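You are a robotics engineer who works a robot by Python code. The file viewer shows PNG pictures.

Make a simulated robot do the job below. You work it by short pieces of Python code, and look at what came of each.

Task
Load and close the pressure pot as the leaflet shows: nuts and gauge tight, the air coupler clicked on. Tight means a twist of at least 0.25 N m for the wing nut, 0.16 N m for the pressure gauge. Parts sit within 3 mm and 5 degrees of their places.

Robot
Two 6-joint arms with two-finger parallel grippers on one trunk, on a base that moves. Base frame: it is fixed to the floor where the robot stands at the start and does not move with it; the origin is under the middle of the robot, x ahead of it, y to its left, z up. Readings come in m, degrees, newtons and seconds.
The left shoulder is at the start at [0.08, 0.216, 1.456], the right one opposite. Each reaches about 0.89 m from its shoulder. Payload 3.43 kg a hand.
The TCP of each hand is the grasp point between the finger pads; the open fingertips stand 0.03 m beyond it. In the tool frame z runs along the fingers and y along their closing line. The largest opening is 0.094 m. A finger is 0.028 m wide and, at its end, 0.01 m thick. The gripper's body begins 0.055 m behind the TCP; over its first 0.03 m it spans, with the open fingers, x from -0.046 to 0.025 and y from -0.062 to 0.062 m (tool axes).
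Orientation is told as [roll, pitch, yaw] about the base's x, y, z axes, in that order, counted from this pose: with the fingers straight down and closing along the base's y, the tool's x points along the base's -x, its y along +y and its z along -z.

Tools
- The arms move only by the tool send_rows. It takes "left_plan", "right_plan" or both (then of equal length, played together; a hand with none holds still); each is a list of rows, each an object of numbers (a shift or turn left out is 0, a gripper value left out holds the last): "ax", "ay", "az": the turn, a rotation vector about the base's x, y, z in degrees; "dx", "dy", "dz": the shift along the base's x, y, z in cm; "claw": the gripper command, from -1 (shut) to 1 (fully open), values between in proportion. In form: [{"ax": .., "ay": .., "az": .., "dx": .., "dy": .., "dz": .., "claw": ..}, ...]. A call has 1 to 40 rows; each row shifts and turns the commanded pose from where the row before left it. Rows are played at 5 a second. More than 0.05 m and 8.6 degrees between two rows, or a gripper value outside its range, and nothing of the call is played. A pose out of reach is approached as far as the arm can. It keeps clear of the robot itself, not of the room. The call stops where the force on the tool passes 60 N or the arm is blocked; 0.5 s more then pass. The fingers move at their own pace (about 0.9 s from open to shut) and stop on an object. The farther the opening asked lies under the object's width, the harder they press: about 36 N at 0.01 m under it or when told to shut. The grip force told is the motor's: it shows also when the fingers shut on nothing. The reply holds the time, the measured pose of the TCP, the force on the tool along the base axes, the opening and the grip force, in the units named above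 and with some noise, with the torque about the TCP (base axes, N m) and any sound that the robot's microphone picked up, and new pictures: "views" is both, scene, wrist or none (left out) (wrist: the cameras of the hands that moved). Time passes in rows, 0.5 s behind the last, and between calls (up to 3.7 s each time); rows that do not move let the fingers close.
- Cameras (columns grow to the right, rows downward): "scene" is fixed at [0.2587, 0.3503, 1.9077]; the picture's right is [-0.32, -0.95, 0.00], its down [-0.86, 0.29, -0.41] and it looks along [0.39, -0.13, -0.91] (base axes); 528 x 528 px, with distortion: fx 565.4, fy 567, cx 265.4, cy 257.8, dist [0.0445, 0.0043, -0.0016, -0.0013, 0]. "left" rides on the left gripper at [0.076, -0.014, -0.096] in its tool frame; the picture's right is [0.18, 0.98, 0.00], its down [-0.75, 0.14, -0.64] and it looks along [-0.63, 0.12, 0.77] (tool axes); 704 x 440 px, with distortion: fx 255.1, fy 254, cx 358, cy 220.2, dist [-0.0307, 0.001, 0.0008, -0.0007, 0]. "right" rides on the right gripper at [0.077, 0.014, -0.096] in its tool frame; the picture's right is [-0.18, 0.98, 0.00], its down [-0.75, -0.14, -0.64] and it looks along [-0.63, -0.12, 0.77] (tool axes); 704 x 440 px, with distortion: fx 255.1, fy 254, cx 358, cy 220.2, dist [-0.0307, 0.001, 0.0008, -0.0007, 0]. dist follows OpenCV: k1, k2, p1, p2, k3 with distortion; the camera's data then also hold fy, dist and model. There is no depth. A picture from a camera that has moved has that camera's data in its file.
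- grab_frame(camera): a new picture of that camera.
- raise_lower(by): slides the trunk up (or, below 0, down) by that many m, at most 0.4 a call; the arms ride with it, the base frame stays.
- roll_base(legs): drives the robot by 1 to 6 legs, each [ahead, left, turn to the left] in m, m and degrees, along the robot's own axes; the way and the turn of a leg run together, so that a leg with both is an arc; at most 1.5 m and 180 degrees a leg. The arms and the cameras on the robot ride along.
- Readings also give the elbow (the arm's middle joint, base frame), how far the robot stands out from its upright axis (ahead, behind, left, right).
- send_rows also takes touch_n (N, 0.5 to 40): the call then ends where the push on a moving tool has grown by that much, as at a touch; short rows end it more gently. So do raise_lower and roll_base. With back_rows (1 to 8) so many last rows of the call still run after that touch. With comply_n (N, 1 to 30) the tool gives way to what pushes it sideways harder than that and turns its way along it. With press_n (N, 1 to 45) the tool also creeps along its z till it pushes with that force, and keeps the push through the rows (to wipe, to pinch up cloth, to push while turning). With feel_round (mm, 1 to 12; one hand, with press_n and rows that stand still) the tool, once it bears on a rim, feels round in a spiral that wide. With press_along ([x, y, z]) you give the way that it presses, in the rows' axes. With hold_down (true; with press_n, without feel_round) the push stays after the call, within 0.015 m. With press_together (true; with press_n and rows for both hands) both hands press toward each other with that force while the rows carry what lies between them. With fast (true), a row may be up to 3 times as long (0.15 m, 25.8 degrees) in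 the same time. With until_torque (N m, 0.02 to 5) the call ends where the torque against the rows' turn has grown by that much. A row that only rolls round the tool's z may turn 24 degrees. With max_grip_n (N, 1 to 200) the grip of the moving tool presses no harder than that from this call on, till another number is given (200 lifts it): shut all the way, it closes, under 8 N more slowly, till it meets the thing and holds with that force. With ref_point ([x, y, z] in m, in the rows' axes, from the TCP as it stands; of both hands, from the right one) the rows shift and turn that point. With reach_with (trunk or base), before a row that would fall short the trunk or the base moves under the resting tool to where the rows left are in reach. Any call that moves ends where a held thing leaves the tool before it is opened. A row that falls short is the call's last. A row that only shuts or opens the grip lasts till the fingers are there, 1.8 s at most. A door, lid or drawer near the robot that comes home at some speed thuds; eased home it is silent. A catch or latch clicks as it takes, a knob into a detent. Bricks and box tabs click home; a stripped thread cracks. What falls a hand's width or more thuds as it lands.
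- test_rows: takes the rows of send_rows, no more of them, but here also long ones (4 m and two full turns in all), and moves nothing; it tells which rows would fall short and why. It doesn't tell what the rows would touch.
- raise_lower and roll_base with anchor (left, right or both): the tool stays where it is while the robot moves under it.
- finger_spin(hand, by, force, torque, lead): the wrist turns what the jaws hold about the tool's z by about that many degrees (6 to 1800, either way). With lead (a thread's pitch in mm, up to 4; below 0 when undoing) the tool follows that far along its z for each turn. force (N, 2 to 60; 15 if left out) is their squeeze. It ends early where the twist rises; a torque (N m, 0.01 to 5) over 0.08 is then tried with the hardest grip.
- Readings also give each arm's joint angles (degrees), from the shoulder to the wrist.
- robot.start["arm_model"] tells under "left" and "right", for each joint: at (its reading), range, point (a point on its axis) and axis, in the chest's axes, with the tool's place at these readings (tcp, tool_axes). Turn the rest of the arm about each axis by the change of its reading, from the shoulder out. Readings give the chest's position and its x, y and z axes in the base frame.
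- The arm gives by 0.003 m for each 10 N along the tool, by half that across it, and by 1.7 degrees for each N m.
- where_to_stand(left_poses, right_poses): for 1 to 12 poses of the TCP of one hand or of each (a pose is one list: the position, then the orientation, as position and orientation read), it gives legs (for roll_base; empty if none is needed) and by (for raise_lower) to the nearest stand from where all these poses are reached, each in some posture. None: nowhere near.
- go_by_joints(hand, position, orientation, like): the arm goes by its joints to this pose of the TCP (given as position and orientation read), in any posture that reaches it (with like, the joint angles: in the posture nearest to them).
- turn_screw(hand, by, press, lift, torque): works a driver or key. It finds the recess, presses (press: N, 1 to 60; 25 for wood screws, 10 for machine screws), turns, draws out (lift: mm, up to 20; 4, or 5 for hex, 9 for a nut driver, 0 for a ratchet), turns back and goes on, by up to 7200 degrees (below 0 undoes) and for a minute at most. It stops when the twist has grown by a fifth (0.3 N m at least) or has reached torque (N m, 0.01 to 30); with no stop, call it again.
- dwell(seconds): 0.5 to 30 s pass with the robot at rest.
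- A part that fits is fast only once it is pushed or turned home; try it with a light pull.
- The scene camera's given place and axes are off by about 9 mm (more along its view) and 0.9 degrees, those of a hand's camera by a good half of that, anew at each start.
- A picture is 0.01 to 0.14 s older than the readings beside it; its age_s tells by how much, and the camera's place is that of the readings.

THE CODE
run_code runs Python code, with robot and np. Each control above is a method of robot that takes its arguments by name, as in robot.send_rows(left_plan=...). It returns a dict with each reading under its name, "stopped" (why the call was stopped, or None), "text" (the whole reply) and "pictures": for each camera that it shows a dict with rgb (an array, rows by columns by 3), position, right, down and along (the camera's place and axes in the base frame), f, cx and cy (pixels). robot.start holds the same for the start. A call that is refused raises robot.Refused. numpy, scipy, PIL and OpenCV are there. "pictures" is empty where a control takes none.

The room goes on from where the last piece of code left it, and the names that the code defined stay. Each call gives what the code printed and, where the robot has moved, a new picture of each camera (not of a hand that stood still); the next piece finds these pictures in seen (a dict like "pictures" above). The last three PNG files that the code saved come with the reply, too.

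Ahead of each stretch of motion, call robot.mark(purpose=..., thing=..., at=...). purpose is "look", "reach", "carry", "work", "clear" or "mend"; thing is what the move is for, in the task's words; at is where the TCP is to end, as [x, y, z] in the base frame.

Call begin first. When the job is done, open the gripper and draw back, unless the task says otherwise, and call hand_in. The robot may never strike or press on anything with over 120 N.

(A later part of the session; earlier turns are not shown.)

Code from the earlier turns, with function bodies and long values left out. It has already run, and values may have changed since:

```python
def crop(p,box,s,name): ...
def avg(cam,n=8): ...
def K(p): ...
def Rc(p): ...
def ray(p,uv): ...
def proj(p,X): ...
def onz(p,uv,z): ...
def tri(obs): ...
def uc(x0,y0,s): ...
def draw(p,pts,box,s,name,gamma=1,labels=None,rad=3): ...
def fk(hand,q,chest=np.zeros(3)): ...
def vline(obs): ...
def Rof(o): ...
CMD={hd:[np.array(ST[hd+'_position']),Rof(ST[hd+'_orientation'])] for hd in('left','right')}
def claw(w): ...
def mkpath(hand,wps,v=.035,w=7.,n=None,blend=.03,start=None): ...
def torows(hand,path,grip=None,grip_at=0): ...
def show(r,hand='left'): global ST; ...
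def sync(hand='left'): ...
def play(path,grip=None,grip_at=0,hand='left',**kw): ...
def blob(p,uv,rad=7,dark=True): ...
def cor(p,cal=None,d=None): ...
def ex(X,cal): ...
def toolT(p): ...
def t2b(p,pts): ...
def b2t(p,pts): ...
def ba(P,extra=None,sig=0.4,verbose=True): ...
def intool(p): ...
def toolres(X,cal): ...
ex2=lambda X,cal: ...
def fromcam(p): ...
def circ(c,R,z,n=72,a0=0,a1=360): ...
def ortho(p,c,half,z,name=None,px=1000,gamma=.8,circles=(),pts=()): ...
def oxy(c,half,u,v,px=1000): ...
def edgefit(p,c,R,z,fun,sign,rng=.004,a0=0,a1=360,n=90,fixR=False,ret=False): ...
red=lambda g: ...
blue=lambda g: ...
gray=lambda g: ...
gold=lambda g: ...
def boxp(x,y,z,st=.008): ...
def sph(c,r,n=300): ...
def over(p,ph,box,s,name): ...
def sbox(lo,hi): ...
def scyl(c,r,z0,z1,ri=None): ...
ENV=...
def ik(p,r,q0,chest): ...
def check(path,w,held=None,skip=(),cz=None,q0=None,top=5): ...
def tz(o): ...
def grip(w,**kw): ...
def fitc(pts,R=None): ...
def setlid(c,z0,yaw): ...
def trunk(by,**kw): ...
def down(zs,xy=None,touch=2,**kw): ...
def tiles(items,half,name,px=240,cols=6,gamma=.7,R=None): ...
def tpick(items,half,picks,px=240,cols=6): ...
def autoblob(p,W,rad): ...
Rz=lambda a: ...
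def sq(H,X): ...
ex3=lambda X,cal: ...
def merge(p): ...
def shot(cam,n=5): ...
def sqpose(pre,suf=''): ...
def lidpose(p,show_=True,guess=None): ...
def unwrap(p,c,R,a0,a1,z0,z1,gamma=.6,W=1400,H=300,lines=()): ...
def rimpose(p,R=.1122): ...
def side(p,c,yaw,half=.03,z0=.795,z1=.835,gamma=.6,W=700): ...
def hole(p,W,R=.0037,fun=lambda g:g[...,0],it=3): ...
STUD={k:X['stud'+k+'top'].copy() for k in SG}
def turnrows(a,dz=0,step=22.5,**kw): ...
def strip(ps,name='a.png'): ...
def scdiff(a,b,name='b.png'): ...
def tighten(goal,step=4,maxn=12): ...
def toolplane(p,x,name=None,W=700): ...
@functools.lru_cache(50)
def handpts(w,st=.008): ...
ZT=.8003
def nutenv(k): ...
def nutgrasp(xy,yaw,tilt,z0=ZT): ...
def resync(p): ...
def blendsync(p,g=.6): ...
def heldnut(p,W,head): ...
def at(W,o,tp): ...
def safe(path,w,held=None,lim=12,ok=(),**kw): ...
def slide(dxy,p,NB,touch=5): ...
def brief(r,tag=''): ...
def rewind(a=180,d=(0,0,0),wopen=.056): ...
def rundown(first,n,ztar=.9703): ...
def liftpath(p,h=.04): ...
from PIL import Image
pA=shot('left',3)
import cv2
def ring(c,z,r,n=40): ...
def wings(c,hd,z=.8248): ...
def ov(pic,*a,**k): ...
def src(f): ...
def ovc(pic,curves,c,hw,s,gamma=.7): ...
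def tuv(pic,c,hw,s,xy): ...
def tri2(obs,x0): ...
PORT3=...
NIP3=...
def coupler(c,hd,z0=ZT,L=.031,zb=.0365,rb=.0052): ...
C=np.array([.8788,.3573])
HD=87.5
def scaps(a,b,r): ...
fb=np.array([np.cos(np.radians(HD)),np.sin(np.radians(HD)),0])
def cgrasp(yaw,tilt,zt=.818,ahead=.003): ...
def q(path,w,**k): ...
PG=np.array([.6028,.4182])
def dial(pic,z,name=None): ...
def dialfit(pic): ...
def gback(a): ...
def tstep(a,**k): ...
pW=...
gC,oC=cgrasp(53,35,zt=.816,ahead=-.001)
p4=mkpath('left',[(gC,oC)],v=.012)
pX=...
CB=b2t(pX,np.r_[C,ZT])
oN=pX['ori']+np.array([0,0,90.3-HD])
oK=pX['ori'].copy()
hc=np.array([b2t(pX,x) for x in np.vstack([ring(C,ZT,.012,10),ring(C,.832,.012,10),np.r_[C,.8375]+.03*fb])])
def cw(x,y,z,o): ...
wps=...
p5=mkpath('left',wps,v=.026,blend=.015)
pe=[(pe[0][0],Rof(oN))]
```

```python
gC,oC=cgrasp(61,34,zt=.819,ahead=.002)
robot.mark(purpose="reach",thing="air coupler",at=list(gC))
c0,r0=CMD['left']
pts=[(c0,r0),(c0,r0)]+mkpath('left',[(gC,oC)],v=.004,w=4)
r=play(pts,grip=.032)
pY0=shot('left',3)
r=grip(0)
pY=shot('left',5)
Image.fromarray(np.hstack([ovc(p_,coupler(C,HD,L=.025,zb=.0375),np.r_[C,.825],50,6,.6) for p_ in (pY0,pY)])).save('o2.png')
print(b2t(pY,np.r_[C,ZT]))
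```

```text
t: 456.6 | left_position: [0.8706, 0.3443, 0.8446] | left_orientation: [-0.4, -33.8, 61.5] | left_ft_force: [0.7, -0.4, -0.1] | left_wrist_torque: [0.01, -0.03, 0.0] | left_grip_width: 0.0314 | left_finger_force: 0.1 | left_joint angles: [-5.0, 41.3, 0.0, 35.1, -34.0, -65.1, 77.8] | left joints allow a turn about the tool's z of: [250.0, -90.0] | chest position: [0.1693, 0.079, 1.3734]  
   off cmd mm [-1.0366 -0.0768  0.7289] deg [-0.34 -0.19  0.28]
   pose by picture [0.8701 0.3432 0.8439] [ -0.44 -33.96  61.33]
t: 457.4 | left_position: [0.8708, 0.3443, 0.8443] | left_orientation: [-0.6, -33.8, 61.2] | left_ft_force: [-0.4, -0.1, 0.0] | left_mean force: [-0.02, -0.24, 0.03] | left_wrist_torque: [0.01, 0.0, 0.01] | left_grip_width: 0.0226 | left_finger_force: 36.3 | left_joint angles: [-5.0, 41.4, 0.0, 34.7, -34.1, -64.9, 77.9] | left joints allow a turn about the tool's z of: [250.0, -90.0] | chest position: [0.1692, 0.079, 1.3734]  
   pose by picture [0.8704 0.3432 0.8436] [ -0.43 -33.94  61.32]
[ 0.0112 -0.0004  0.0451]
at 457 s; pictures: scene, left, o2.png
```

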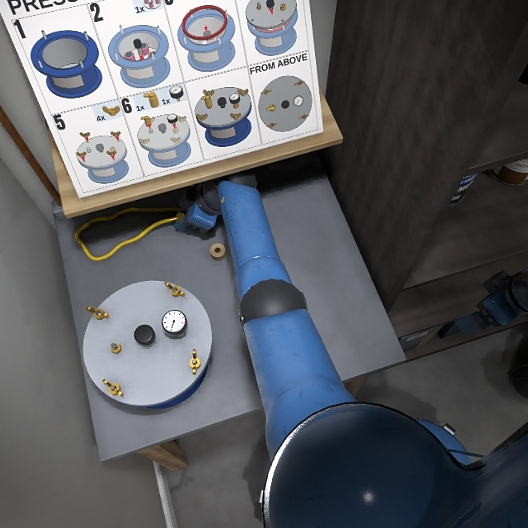

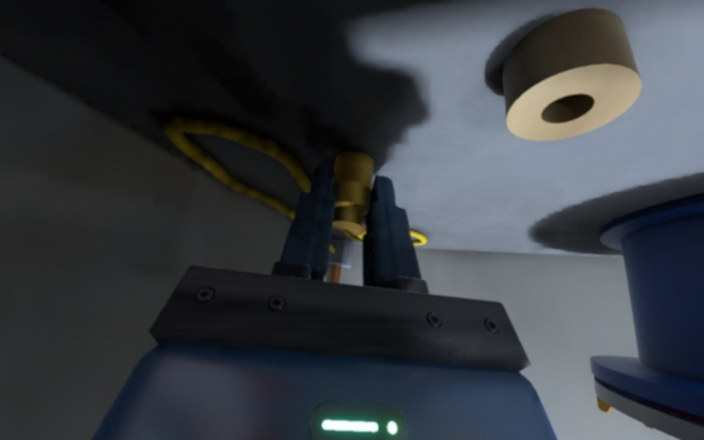

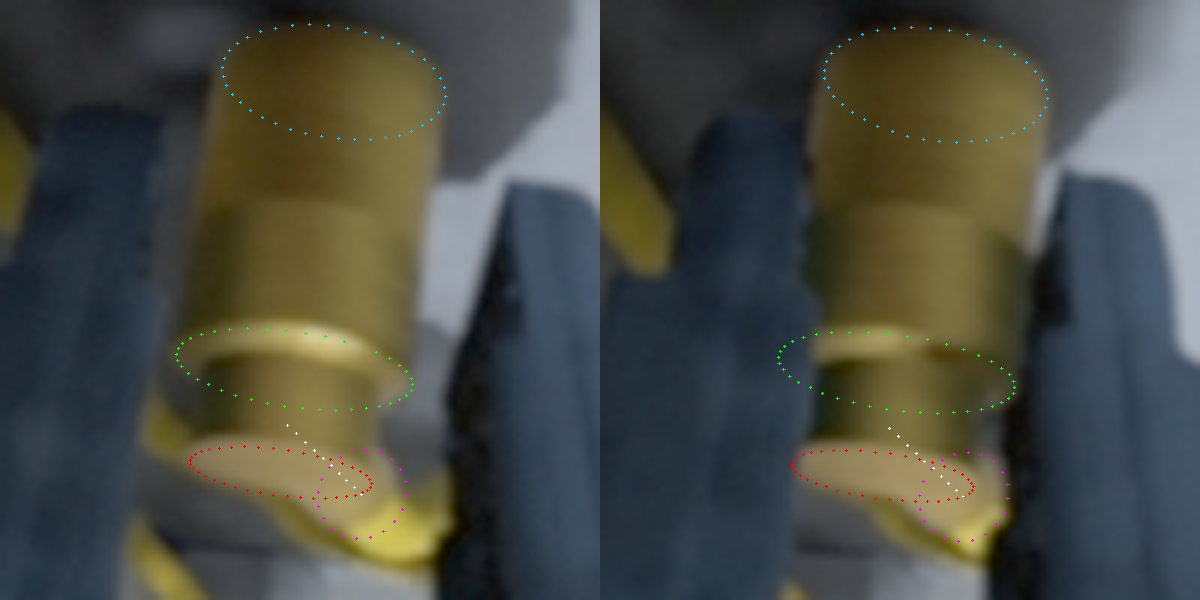

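```python
ENV.pop('barb')
CB=b2t(pY,np.r_[C,ZT])+[.0004,-.0003,0]
oK=pY['ori'].copy(); oN=oK+np.array([0,0,90.3-87])
hc=np.array([b2t(pY,x) for x in np.vstack([ring(C,ZT,.012,10),ring(C,.832,.012,10),np.r_[C,.8375]+.03*fb])])
cvT=[np.array([b2t(pY,x) for x in c_]) for c_ in coupler(C,HD,L=.025,zb=.0375)]
blendsync(pY,.7)
robot.mark(purpose="carry",thing="air coupler",at=list(at(np.r_[NIP3[:2],.941],oN,CB)))
oM=oK+[0,0,-5]
wps=[cw(C[0]-.006,C[1],ZT+.01,oK),cw(.80,.362,.83,oM),cw(.745,.358,.865,oM),cw(.722,.36,.96,oM),cw(.712,.40,1.0,oK),cw(.70,.50,1.002,oN),cw(.66,.54,.997,oN),cw(NIP3[0]+.004,NIP3[1],.986,oN),cw(NIP3[0],NIP3[1],NIP3[2]+.011,oN)]
p5=mkpath('left',wps,v=.024,blend=.015)
if safe(p5,.023,held=hc,lim=12,ok=('held-table','held-nip','finger-table')):
    r=play(p5)
    pZ=shot('left',5)
    W=t2b(pZ,CB)[0]; print(W,W-NIP3)
    Image.fromarray(ovc(pZ,[t2b(pZ,c_) for c_ in cvT]+[np.vstack([ring(NIP3,NIP3[2],.003,16),ring(NIP3,.942,.0047,16),ring(NIP3,.935,.009,30)])],W+[0,0,.003],75,6,.8)).save('o2.png')
```

```text
25 rows; ik err 0.0; q min [  -6.    2.    0.   40.  -33. -109.   32.] max [ 22.  39.   0. 128. -23. -68.  76.]
    held-table 7@0, held-nip 12@24, ball-shelf 15@2, forearm-shelf 15@2, finger-table 18@0, finger-nutFR 21@9, rail-nutFR 23@6, finger-nip 24@24
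t: 463.4 | left_position: [0.5965, 0.5162, 1.0168] | left_orientation: [-0.2, -34.0, 64.4] | left_ft_force: [0.8, -0.9, -1.0] | left_wrist_torque: [-0.14, -0.01, -0.13] | left_grip_width: 0.0226 | left_finger_force: 36.2 | left_joint angles: [21.9, 2.1, 0.0, 127.5, -22.5, -101.9, 32.2] | left joints allow a turn about the tool's z of: [200.0, -140.0] | chest position: [0.1694, 0.079, 1.3734]  
   off cmd mm [0.3717 0.764  1.2585] deg [ 0.14  0.15 -0.09]
   pose by picture [0.5955 0.5144 1.0171] [ -0.28 -34.03  64.42]
[0.6035 0.529  0.9731] [-0.0002 -0.      0.0124]
at 463 s; pictures: scene, left, o2.png
```

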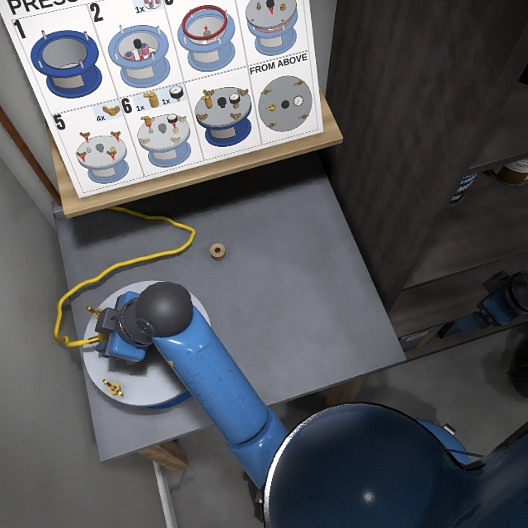

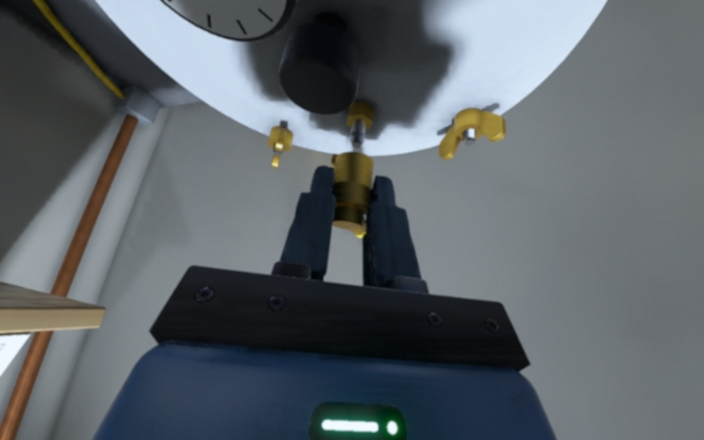

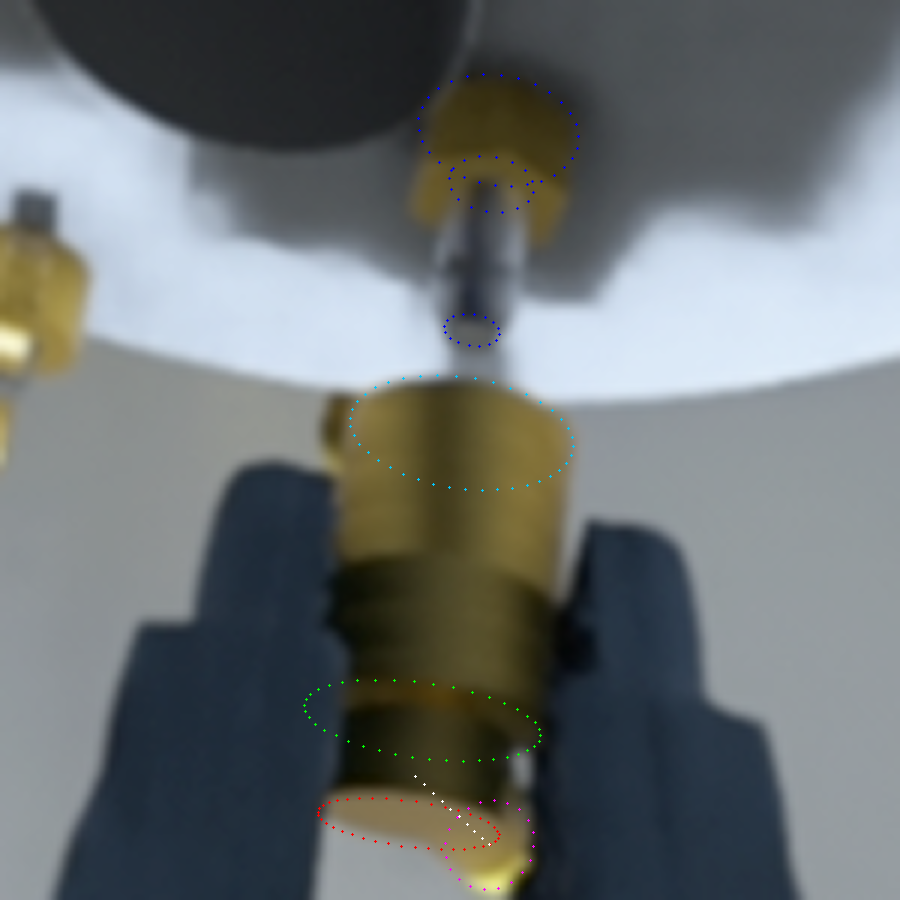

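```python
c=CMD['left'][0].copy(); zb=W[2]
zs=[c[2]+z-zb for z in (.969,.965,.9625,.9605,.9585,.9565,.9545,.9525,.9505,.9485,.9465,.945,.9435,.942)]
r,pa=down(zs,c[:2]+[-.0004,.0003],touch=6)
print([l for l in r['text'].split('\n') if 'sound' in l or 'heard' in l or 'click' in l])
pa=shot('left',4)
W=t2b(pa,CB)[0]; print(W,W-NIP3)
def cpic(p_,name='o2.png'):
    W=t2b(p_,CB)[0]
    Image.fromarray(ovc(p_,[t2b(p_,c_) for c_ in cvT]+[np.vstack([ring(NIP3,.942,.009,30),ring(NIP3,.935,.009,30)])],W+[0,0,.015],70,6,.7)).save(name)
cpic(pa)
```

```text
t: 465.9 | left_position: [0.5973, 0.5145, 0.9974] | left_orientation: [-0.4, -33.9, 64.4] | left_ft_force: [0.9, -2.5, -3.4] | left_wrist_torque: [-0.22, -0.01, -0.18] | left_grip_width: 0.0226 | left_finger_force: 36.0 | left_joint angles: [21.9, 0.5, 0.0, 125.6, -22.1, -98.8, 33.7] | left joints allow a turn about the tool's z of: [200.0, -130.0] | chest position: [0.1694, 0.0786, 1.3733] | stopped in row 10 (left hand): the force on the tool changed by as much as was asked; the commanded pose now lies on the row's line, as far along as the tool got | STOPPED stopped in row 10 (left hand): the force on the tool changed by as much as was asked; the commanded pose now lies on the row's line, as far along as the tool got
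   pose by picture [0.5965 0.5144 0.9983] [ -0.27 -33.89  64.37]
[]
   pose by picture [0.5965 0.5144 0.9983] [ -0.27 -33.89  64.37]
[0.6044 0.528  0.954 ] [ 0.0007 -0.001  -0.0067]
at 466 s; pictures: scene, left, o2.png
```

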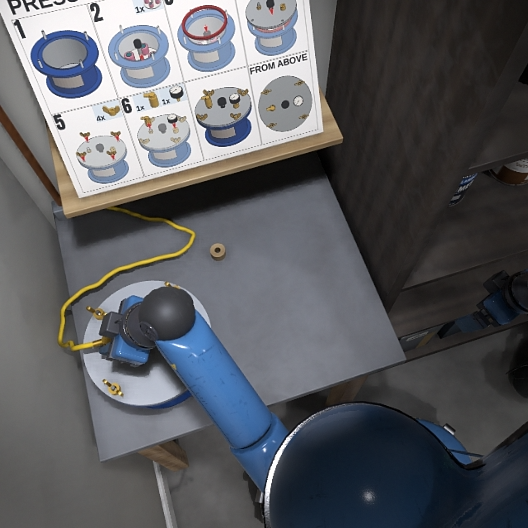

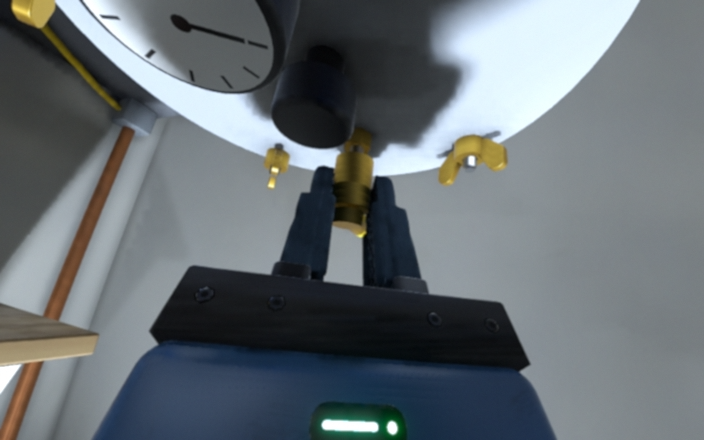

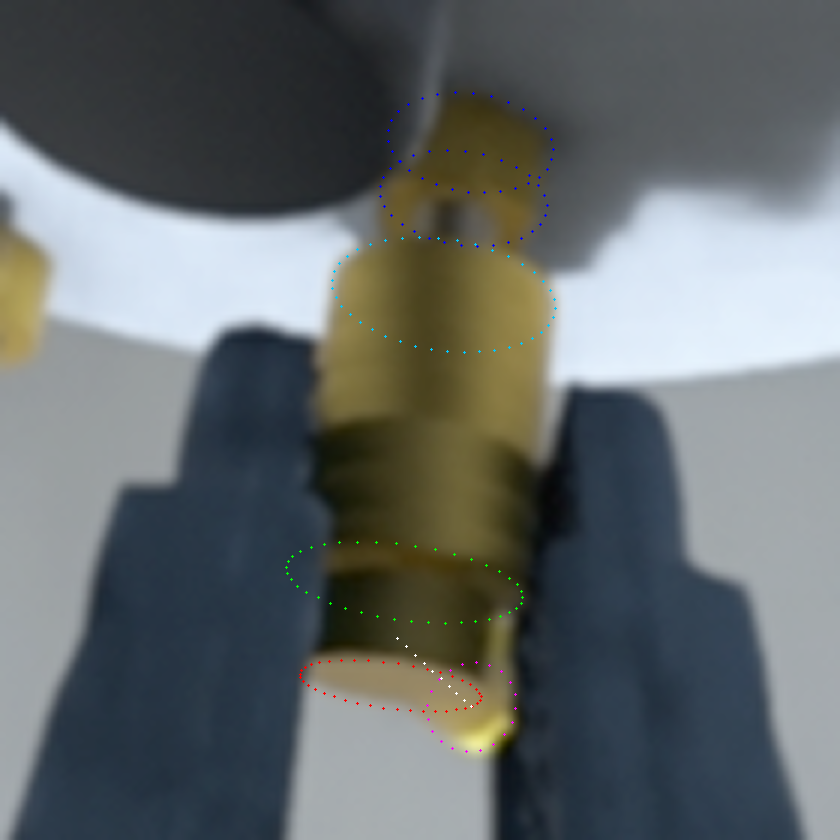

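```python
robot.mark(purpose="work",thing="air coupler",at=list(at(np.r_[NIP3[:2],.942],oN,CB)))
r=robot.send_rows(left_plan=[{'claw':-1}]*5,press_n=22,press_along=[0,0,-1])
brief(r); print(r['text'])
pb=shot('left',4)
W=t2b(pb,CB)[0]; print(W,W-NIP3); cpic(pb)
```

```text
467.2 [0.5968, 0.5152, 0.9891] [-0.8, -34.7, 64.5] F [2.0, -4.4, 10.7] T [-0.07, -0.18, -0.18] 0.0226  ['heard: snap']
t: 467.2
left_position: [0.5968, 0.5152, 0.9891]
left_orientation: [-0.8, -34.7, 64.5]
left_ft_force: [2.0, -4.4, 10.7]
left_mean force: [2.26, -3.72, 9.63]
left_wrist_torque: [-0.07, -0.18, -0.18]
left_grip_width: 0.0226
left_finger_force: 36.4
left_joint angles: [21.9, -0.7, 0.0, 124.6, -22.1, -95.9, 34.6]
left_elbow: [0.2818, 0.3056, 1.0112]
right_position: [0.4806, -0.1366, 0.8976]
right_orientation: [0.2, -12.1, 20.0]
right_ft_force: [0.7, -0.3, 0.1]
right_mean force: [0.3, 0.02, -0.37]
right_wrist_torque: [0.03, 0.03, 0.03]
right_grip_width: 0.0943
right_finger_force: 0.1
right_joint angles: [4.0, -25.3, 0.0, 134.2, 5.0, -97.8, -22.8]
right_elbow: [0.1293, -0.1274, 1.031]
left joints allow a turn about the tool's z of: [200.0, -130.0]
trunk travel left (down, up): [-0.705, 0.135]
robot x, y, heading: [0.1697, 0.0771, -0.1]
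stands out: [0.464, 0.375, 0.471, 0.374]
chest position: [0.1703, 0.0775, 1.3737]
chest axes: [[1.0, -0.0001, 0.0003], [0.0001, 1.0, 0.0014], [-0.0003, -0.0014, 1.0]]
heard: snap
   pose by picture [0.596  0.5143 0.9891] [ -0.89 -34.71  64.59]
[0.6045 0.5287 0.9454] [ 0.0009 -0.0003 -0.0152]
at 467 s; pictures: scene, left, o2.png
```

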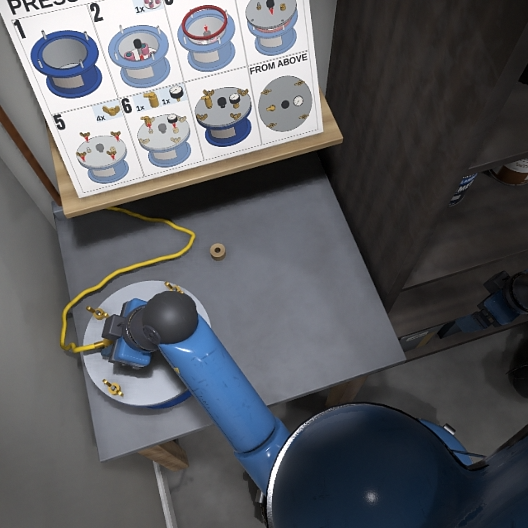

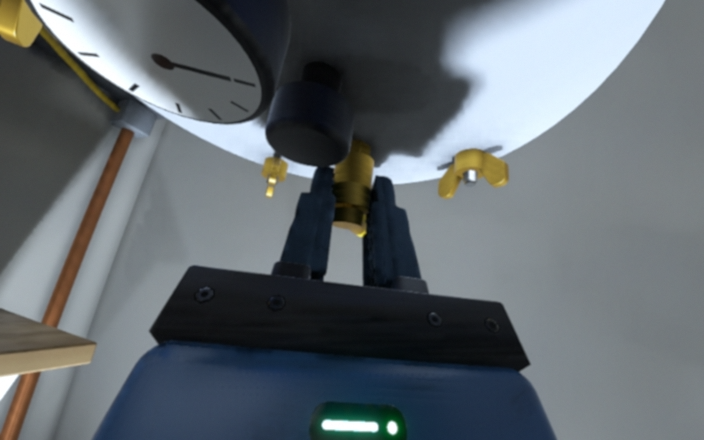

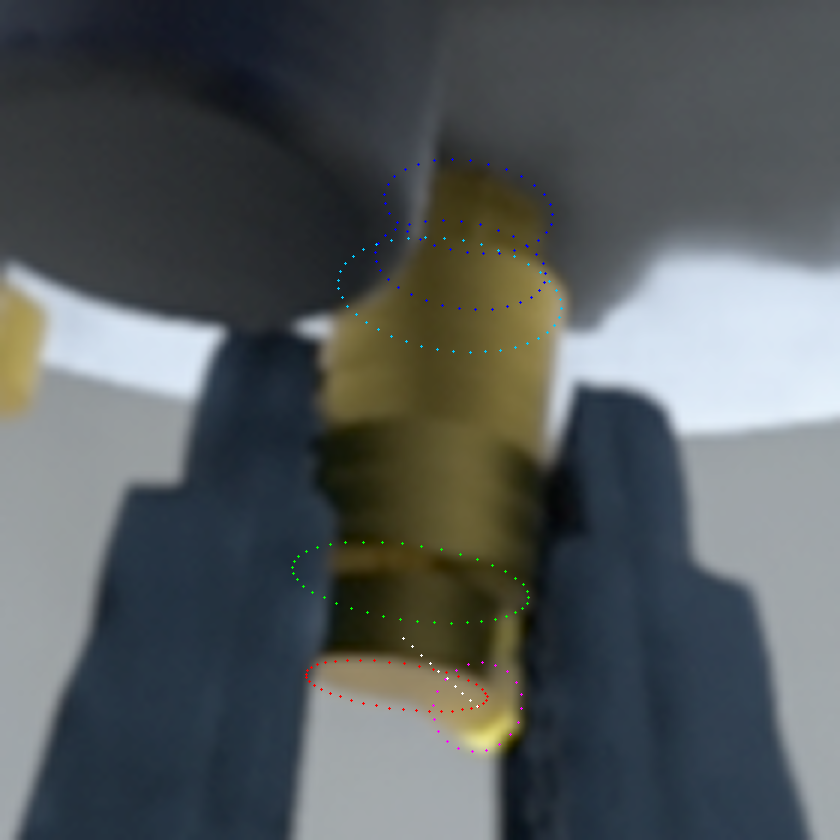

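```python
r=brief(robot.send_rows(left_plan=[{'claw':-1}]*4,press_n=20,press_along=[0,0,-1]),'press'); print(r.get('left_mean force'))
pc=shot('left',4); print(t2b(pc,CB)[0])
r=brief(robot.send_rows(left_plan=[{'dz':.15}]*3+[{'dz':0}]*2),'pull'); print(r.get('left_mean force'))
for i in range(3):
    if r['left_mean force'][2]<-7: break
    r=brief(robot.send_rows(left_plan=[{'dz':.12}]+[{'dz':0}]*2),'pull'); print(r.get('left_mean force'))
pd_=shot('left',4); print(t2b(pd_,CB)[0]); cpic(pd_)
```

```text
press 468.2 [0.5966, 0.5149, 0.9888] [-0.9, -35.3, 64.7] F [2.9, -3.7, 18.5] T [0.13, -0.21, -0.15] 0.0226  []
[2.16, -4.21, 16.09]
   pose by picture [0.5949 0.5134 0.9879] [ -0.95 -35.21  64.68]
[0.604  0.5284 0.9448]
pull 469.3 [0.5971, 0.515, 0.9889] [-0.3, -35.0, 64.5] F [3.7, -2.6, 9.2] T [0.09, -0.16, -0.2] 0.0226  []
[2.62, -3.33, 9.58]
pull 470.0 [0.5971, 0.5151, 0.989] [-0.3, -34.7, 64.4] F [1.8, -4.9, 6.5] T [0.05, -0.19, -0.15] 0.0226  []
[2.08, -4.79, 7.44]
pull 470.7 [0.5972, 0.5151, 0.989] [-0.3, -34.6, 64.5] F [3.0, -2.7, 5.4] T [0.03, -0.17, -0.17] 0.0226  []
[2.3, -3.45, 5.55]
pull 471.4 [0.5973, 0.5153, 0.9891] [-0.3, -34.4, 64.4] F [1.9, -4.7, 4.1] T [-0.07, -0.18, -0.16] 0.0226  []
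[2.1, -4.71, 3.66]
   pose by picture [0.5953 0.5151 0.9906] [ -0.28 -34.41  64.47]
[0.6039 0.5291 0.9461]
at 471 s; pictures: scene, o2.png
```

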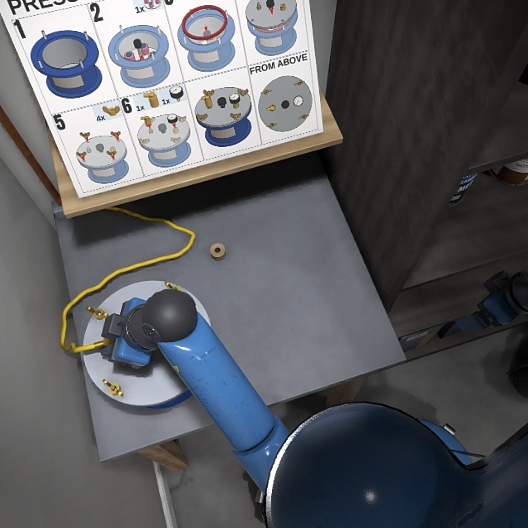

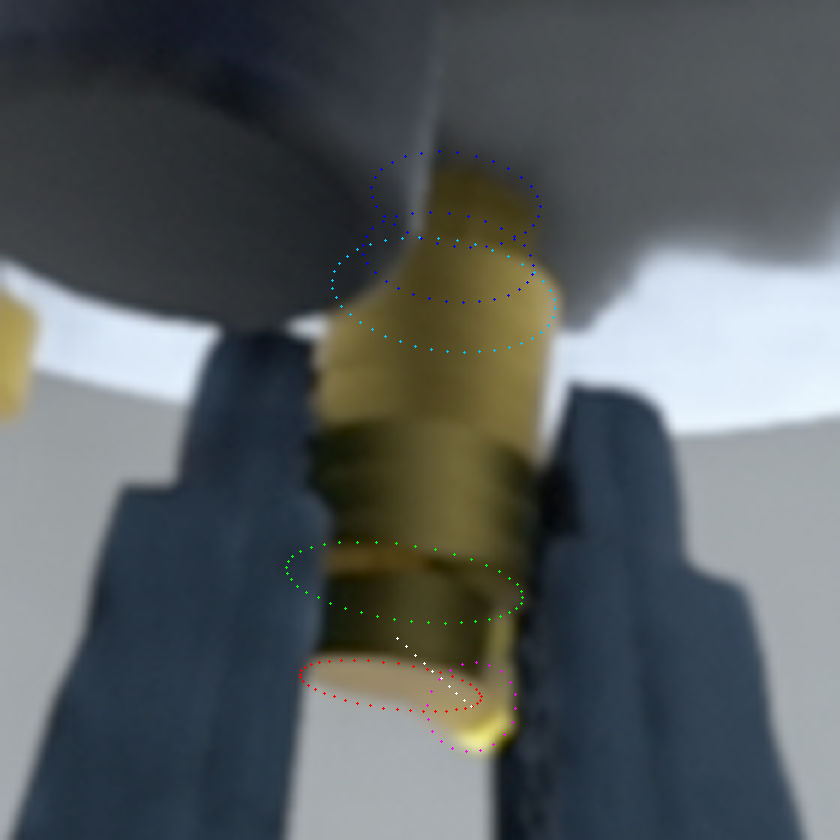

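```python
r=brief(robot.send_rows(left_plan=[{'dz':.2,'dy':-.02,'dx':.01}]*4+[{'dz':0}]*2),'pull'); print(r.get('left_mean force'))
pe_=shot('left',4); print(t2b(pe_,CB)[0]); cpic(pe_)
```

```text
pull 472.7 [0.5973, 0.5158, 0.9892] [0.2, -33.3, 64.2] F [0.7, -3.3, -12.3] T [-0.29, -0.02, -0.14] 0.0226  []
[1.11, -4.15, -11.73]
   pose by picture [0.597  0.5148 0.9891] [  0.19 -33.22  64.14]
[0.6041 0.5286 0.9451]
at 473 s; pictures: scene, o2.png
```

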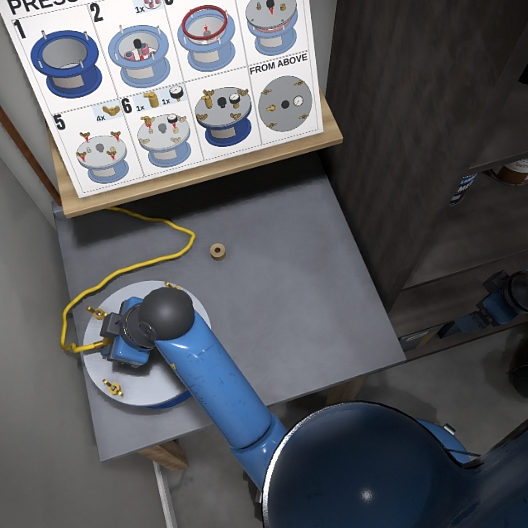

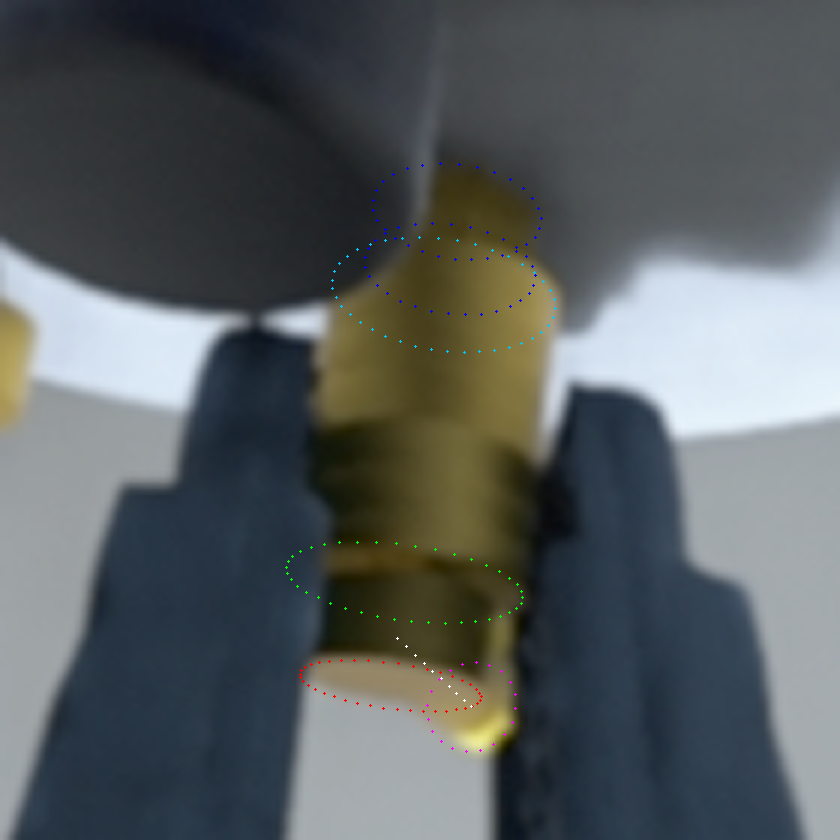

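```python
PE=np.array([.56,.28,1.07])
robot.mark(purpose="clear",thing="air coupler",at=list(PE))
r=brief(robot.send_rows(left_plan=[{'dz':-.25,'dy':-.1,'dx':.03}]*2+[{'claw':claw(.034)},{'claw':claw(.034)}]+[{'dz':.4},{'dz':1.0,'dx':-.1,'dy':-.2},{'dz':1.6,'dx':-.25,'dy':-.5},{'dz':1.4,'dx':-.25,'dy':-.5}]),'release')
pf=shot('left',4); resync(pf)
ENV['coupon']=scyl(NIP3,.013,.935,.989)
cvF=coupler(NIP3,90,z0=.945,L=.025,zb=.0375)
Image.fromarray(ovc(pf,cvF,np.r_[NIP3[:2],.965],70,6,.8)).save('o2.png')
p9=mkpath('left',[([.575,.43,1.075],[0,-32,64]),(PE,[0,-28,64])],v=.03)
if not r['stopped'] and safe(p9,.094,lim=12):
    r=play(p9,grip=.094)
```

```text
release 475.1 [0.5919, 0.502, 1.034] [-0.4, -33.8, 64.7] F [0.2, 0.1, -0.7] T [0.01, 0.05, 0.01] 0.0337  []
   pose by picture [0.5904 0.5001 1.0331] [ -0.3  -33.82  64.6 ]
10 rows; ik err 0.0; q min [ -21.    2.    0.  132.  -40. -134.   33.] max [  18.    5.    0.  141.  -25. -108.   54.]
    finger-lidknob 38@0, finger-gaugeon 39@1, finger-coupon 44@0, finger-nutNL 46@0, finger-studNL 57@0, finger-nip 68@0, finger-nutFR 68@1, finger-nutFL 69@0
NOT PLAYED [] left hand would fall short: row 3, 4, 5, 6, 7, 8, 9 (row 3: joint 5 at its end (1 is at the shoulder); short by 0.006 m and 0.0 degrees; no clear posture reaches the last pose from here; it does with the base -0.3 m ahead and 0.0 to the left; it does with the tool turned by [11.0, -26.0, -10.0] degrees about the base axes; with reach_with the robot looks for a place from which the rows are in reach)
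at 475 s; pictures: scene, left, o2.png
```

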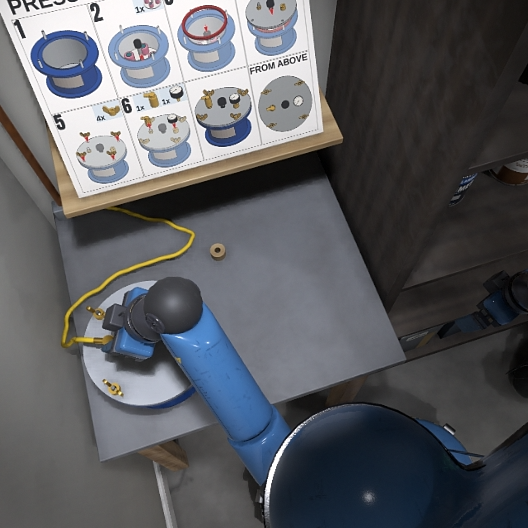

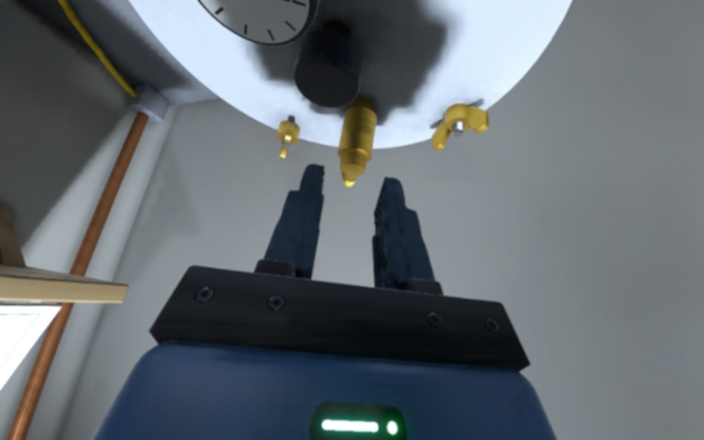

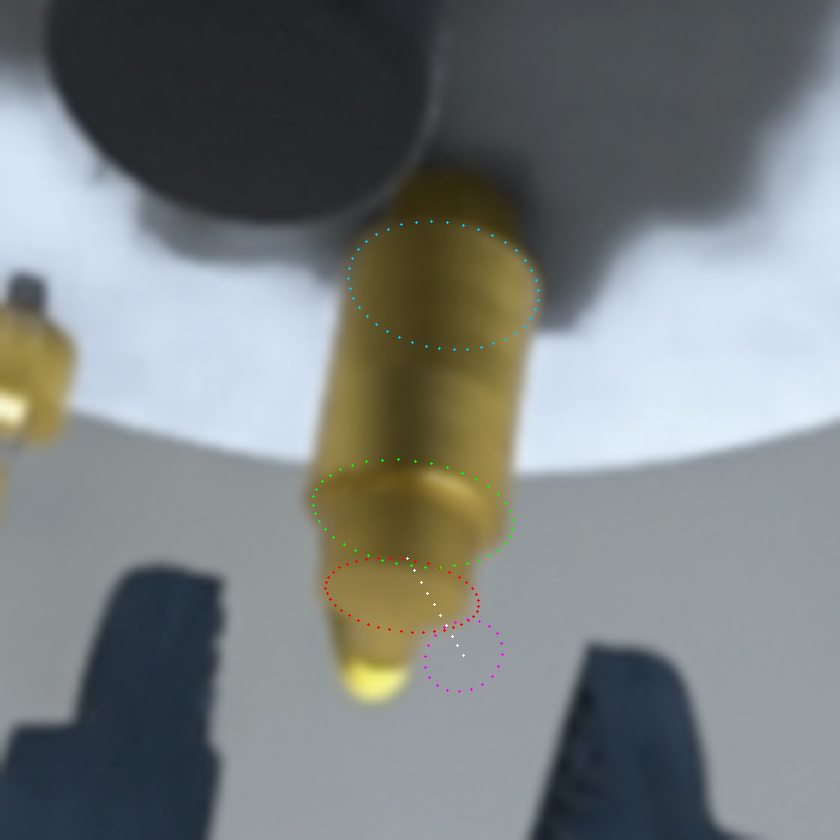

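```python
for PE,oE in (([.66,.26,1.04],[0,-38,70]),([.68,.26,1.04],[0,-38,80]),([.66,.25,1.03],[0,-42,85])):
    p9=mkpath('left',[([.61,.45,1.06],[0,-37,66]),([.645,.35,1.06],[0,-39,68]),(PE,oE)],v=.03)
    print(q(p9,.094)); print(robot.test_rows(left_plan=torows('left',p9))['text'][:200])
im=np.clip(pA['rgb'],0,255).astype('uint8')[190:400,0:170][::-1,::-1]
Image.fromarray(cv2.resize(im,None,fx=6,fy=6,interpolation=cv2.INTER_CUBIC)).save('l.png')
```

```text
ik err 0.0 [ -23.    3.    0.  114.  -46. -121.   34.]     finger-coupon 40@0, finger-lidknob 40@0, finger-gaugeon 41@5, finger-nutNL 46@0, finger-studNL 57@0
left hand would fall short: row 7, 8, 9, 10 (row 7: joint 5 at its end (1 is at the shoulder); short by 0.028 m and 1.0 degrees; the last pose is in reach with the trunk moved by 0.05 m; with reach_wi
 ik err 0.0 [ -21.    3.    0.  106.  -47. -124.   34.]     finger-coupon 40@0, finger-lidknob 40@0, finger-gaugeon 41@5, finger-nutNL 46@0, finger-shelf 48@10
left hand would fall short: row 7, 8, 9, 10, 11 (row 7: joint 5 at its end (1 is at the shoulder); short by 0.029 m and 2.0 degrees; the last pose is in reach with the trunk moved by 0.1 m; with reach
 ik err 0.0 [ -25.    3.    0.  104.  -51. -126.   34.]     finger-coupon 40@0, finger-lidknob 40@0, finger-gaugeon 41@4, finger-nutNL 46@0, finger-studNL 57@0
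left hand would fall short: row 7, 8, 9, 10, 11 (row 7: joint 5 at its end (1 is at the shoulder); short by 0.03 m and 3.0 degrees; the last pose is in reach with the trunk moved by 0.1 m; with reach_
at 475 s; pictures: scene, l.png
```

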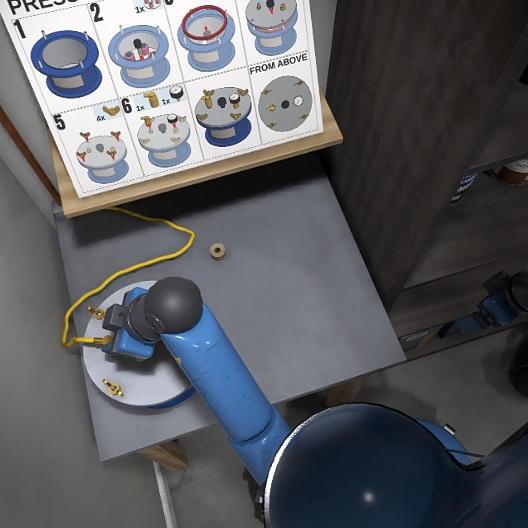

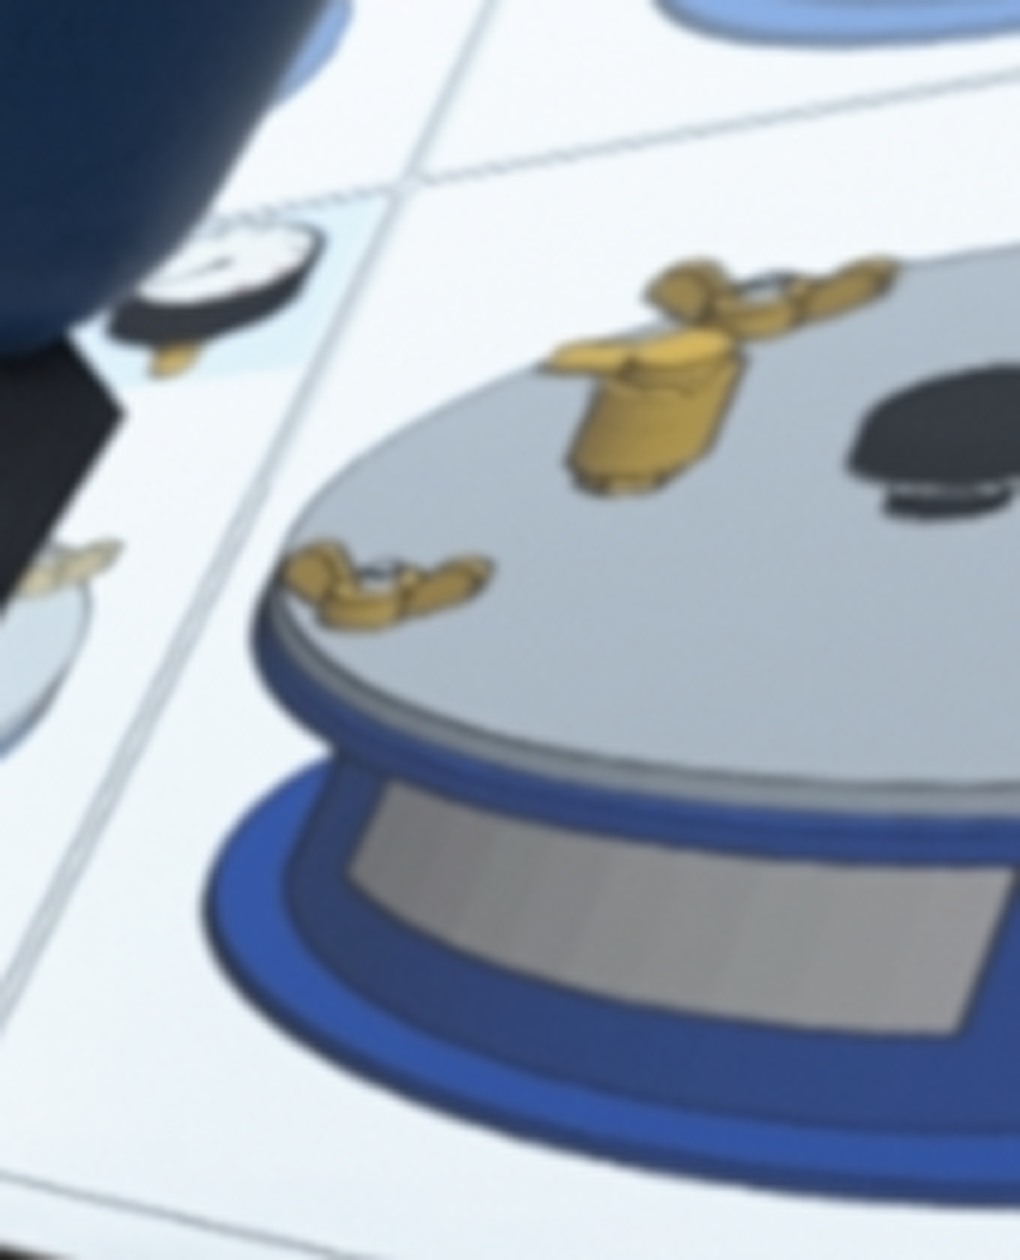

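```python
done=False
for PE,oE in (([.66,.26,1.02],[0,-36,60]),([.66,.26,1.02],[0,-36,50]),([.66,.26,1.01],[0,-38,40])):
    p9=mkpath('left',[([.61,.45,1.055],[0,-36,62]),([.645,.35,1.05],[0,-37,(62+oE[2])/2]),(PE,oE)],v=.03)
    if safe(p9,.094,lim=20):
        robot.mark(purpose="clear",thing="air coupler",at=list(PE))
        r=play(p9,grip=.094); done=True; break
if done:
    pg=shot('left',5); ps=shot('scene',10)
    im=np.clip(ps['rgb'],0,255).astype('uint8')[190:470,40:300]
    Image.fromarray(cv2.resize(im,None,fx=4,fy=4,interpolation=cv2.INTER_CUBIC)).save('s.png')
    ov(pg,[np.vstack(coupler(NIP3,68,z0=.945,L=.025,zb=.0375)),np.vstack([ring(PG,.9865,.0203),ring(PG,.9685,.021)]),np.vstack([ring(STUD[k],.935,.009,20) for k in STUD])],(380,20,704,260),'o2.png',s=4,gamma=.8)
```

```text
11 rows; ik err 0.0; q min [ -22.    3.    0.  117.  -40. -115.   33.] max [  18.   10.    0.  132.  -25. -107.   60.]
    finger-gaugeon 31@5, finger-coupon 39@0, finger-lidknob 39@0, finger-nutNL 45@0, finger-studNL 56@0, finger-nutFR 59@1, finger-nip 62@0, finger-nutNR 66@4
t: 477.7 | left_position: [0.659, 0.2603, 1.0202] | left_orientation: [0.5, -36.3, 60.0] | left_ft_force: [-0.5, -1.0, -1.3] | left_wrist_torque: [-0.01, -0.01, 0.01] | left_grip_width: 0.0941 | left_finger_force: 0.1 | left_joint angles: [-21.7, 10.2, 0.0, 117.0, -40.3, -115.0, 60.1] | left joints allow a turn about the tool's z of: [230.0, -110.0] | chest position: [0.1711, 0.0788, 1.3732]  
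   off cmd mm [-1.   0.3  0.2] deg [0.46 0.2  0.29]
   pose by picture [0.6589 0.2582 1.0199] [  0.4  -36.22  59.85]
at 478 s; pictures: scene, left, s.png, o2.png
```

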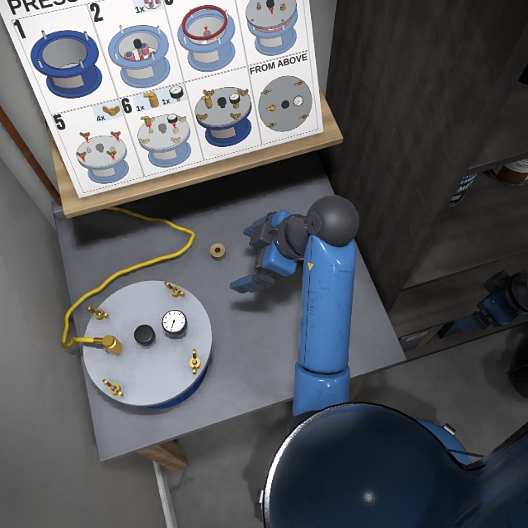

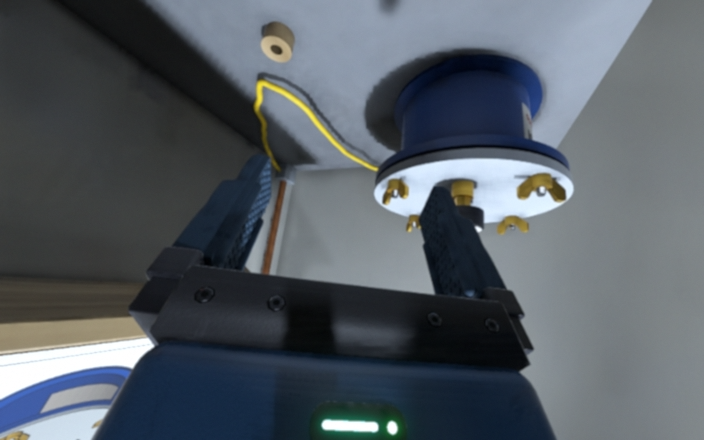

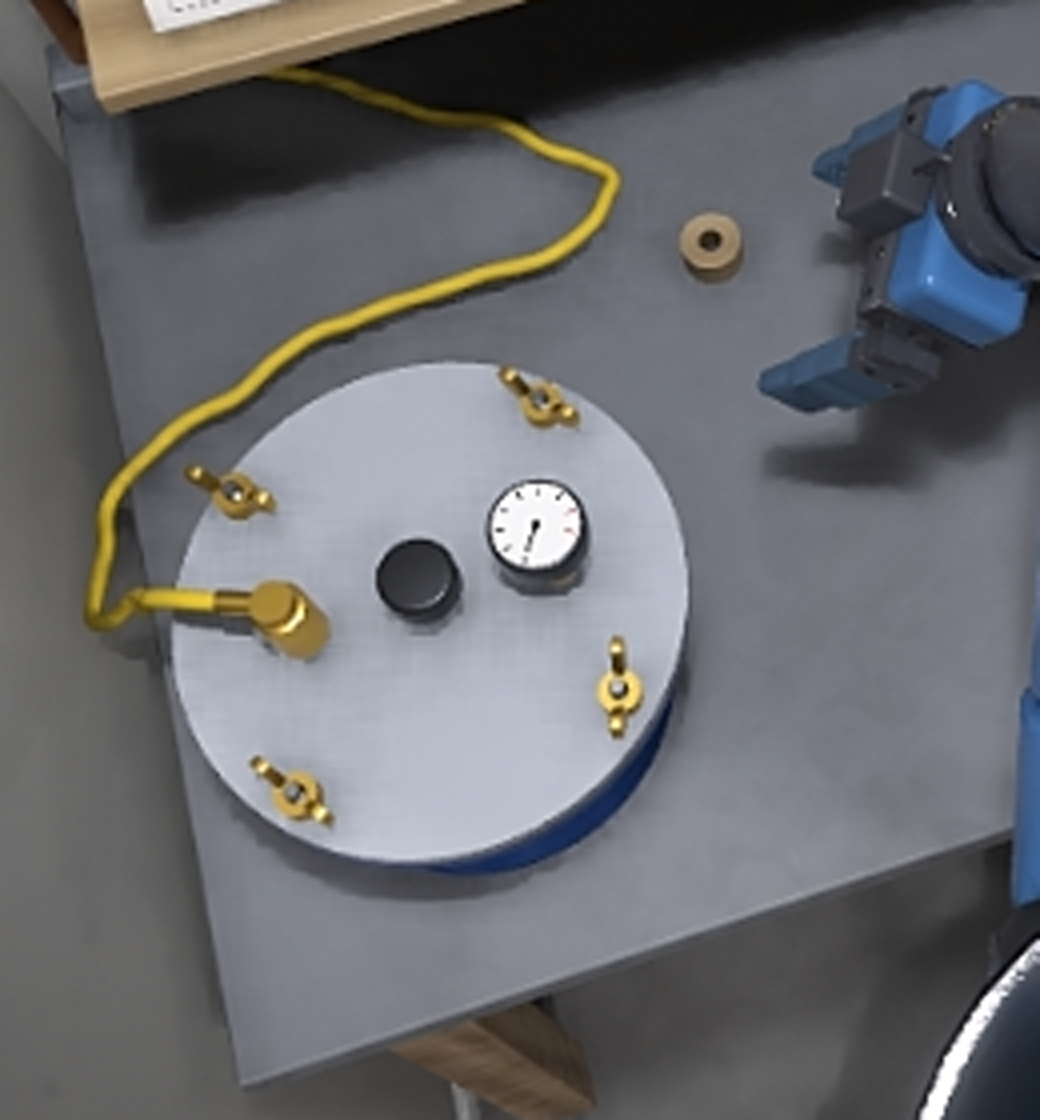

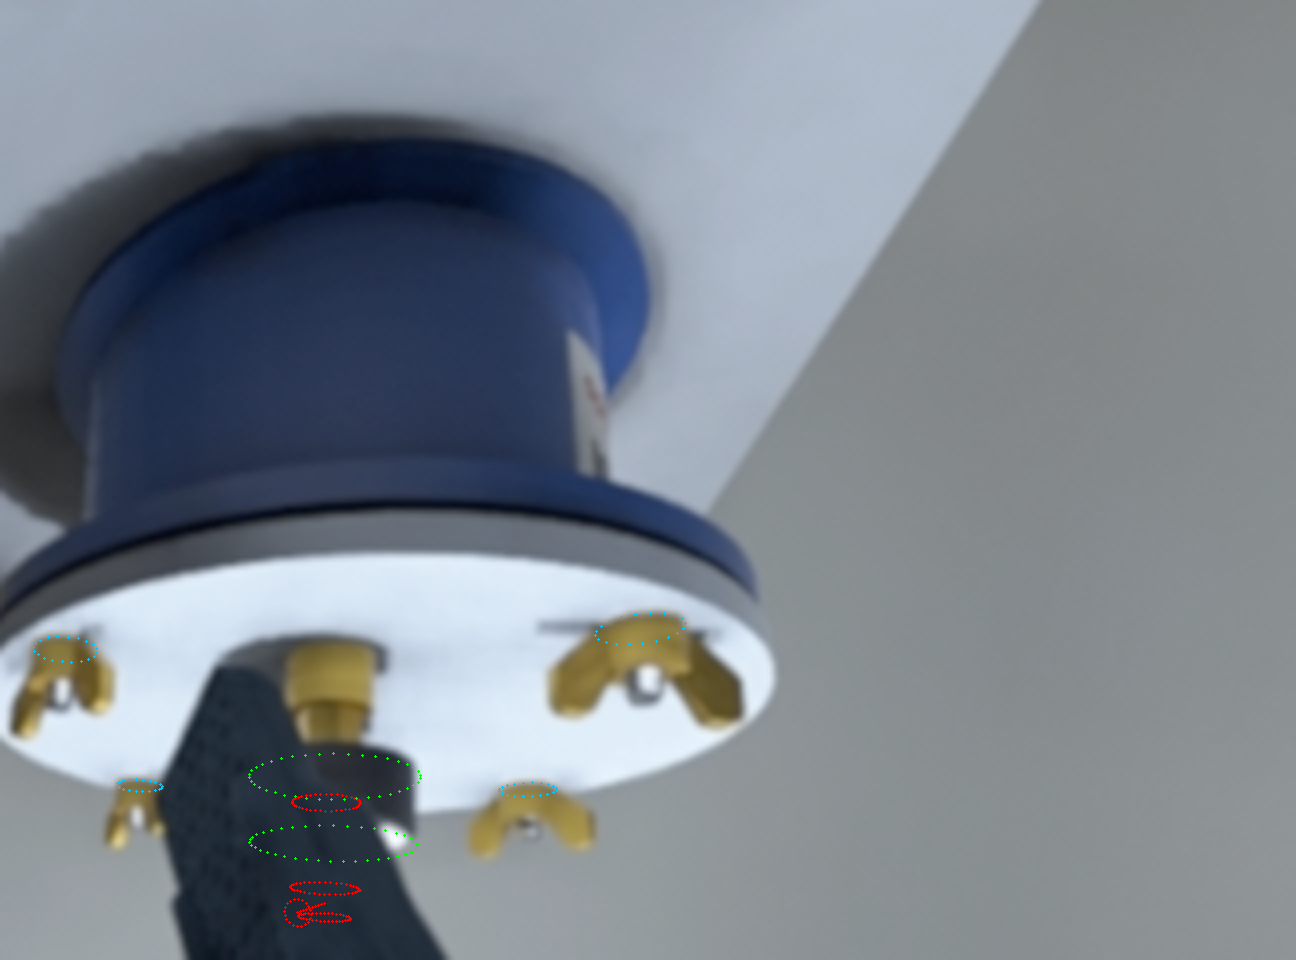

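Request:
hand_in()

```text
Handed in.
```

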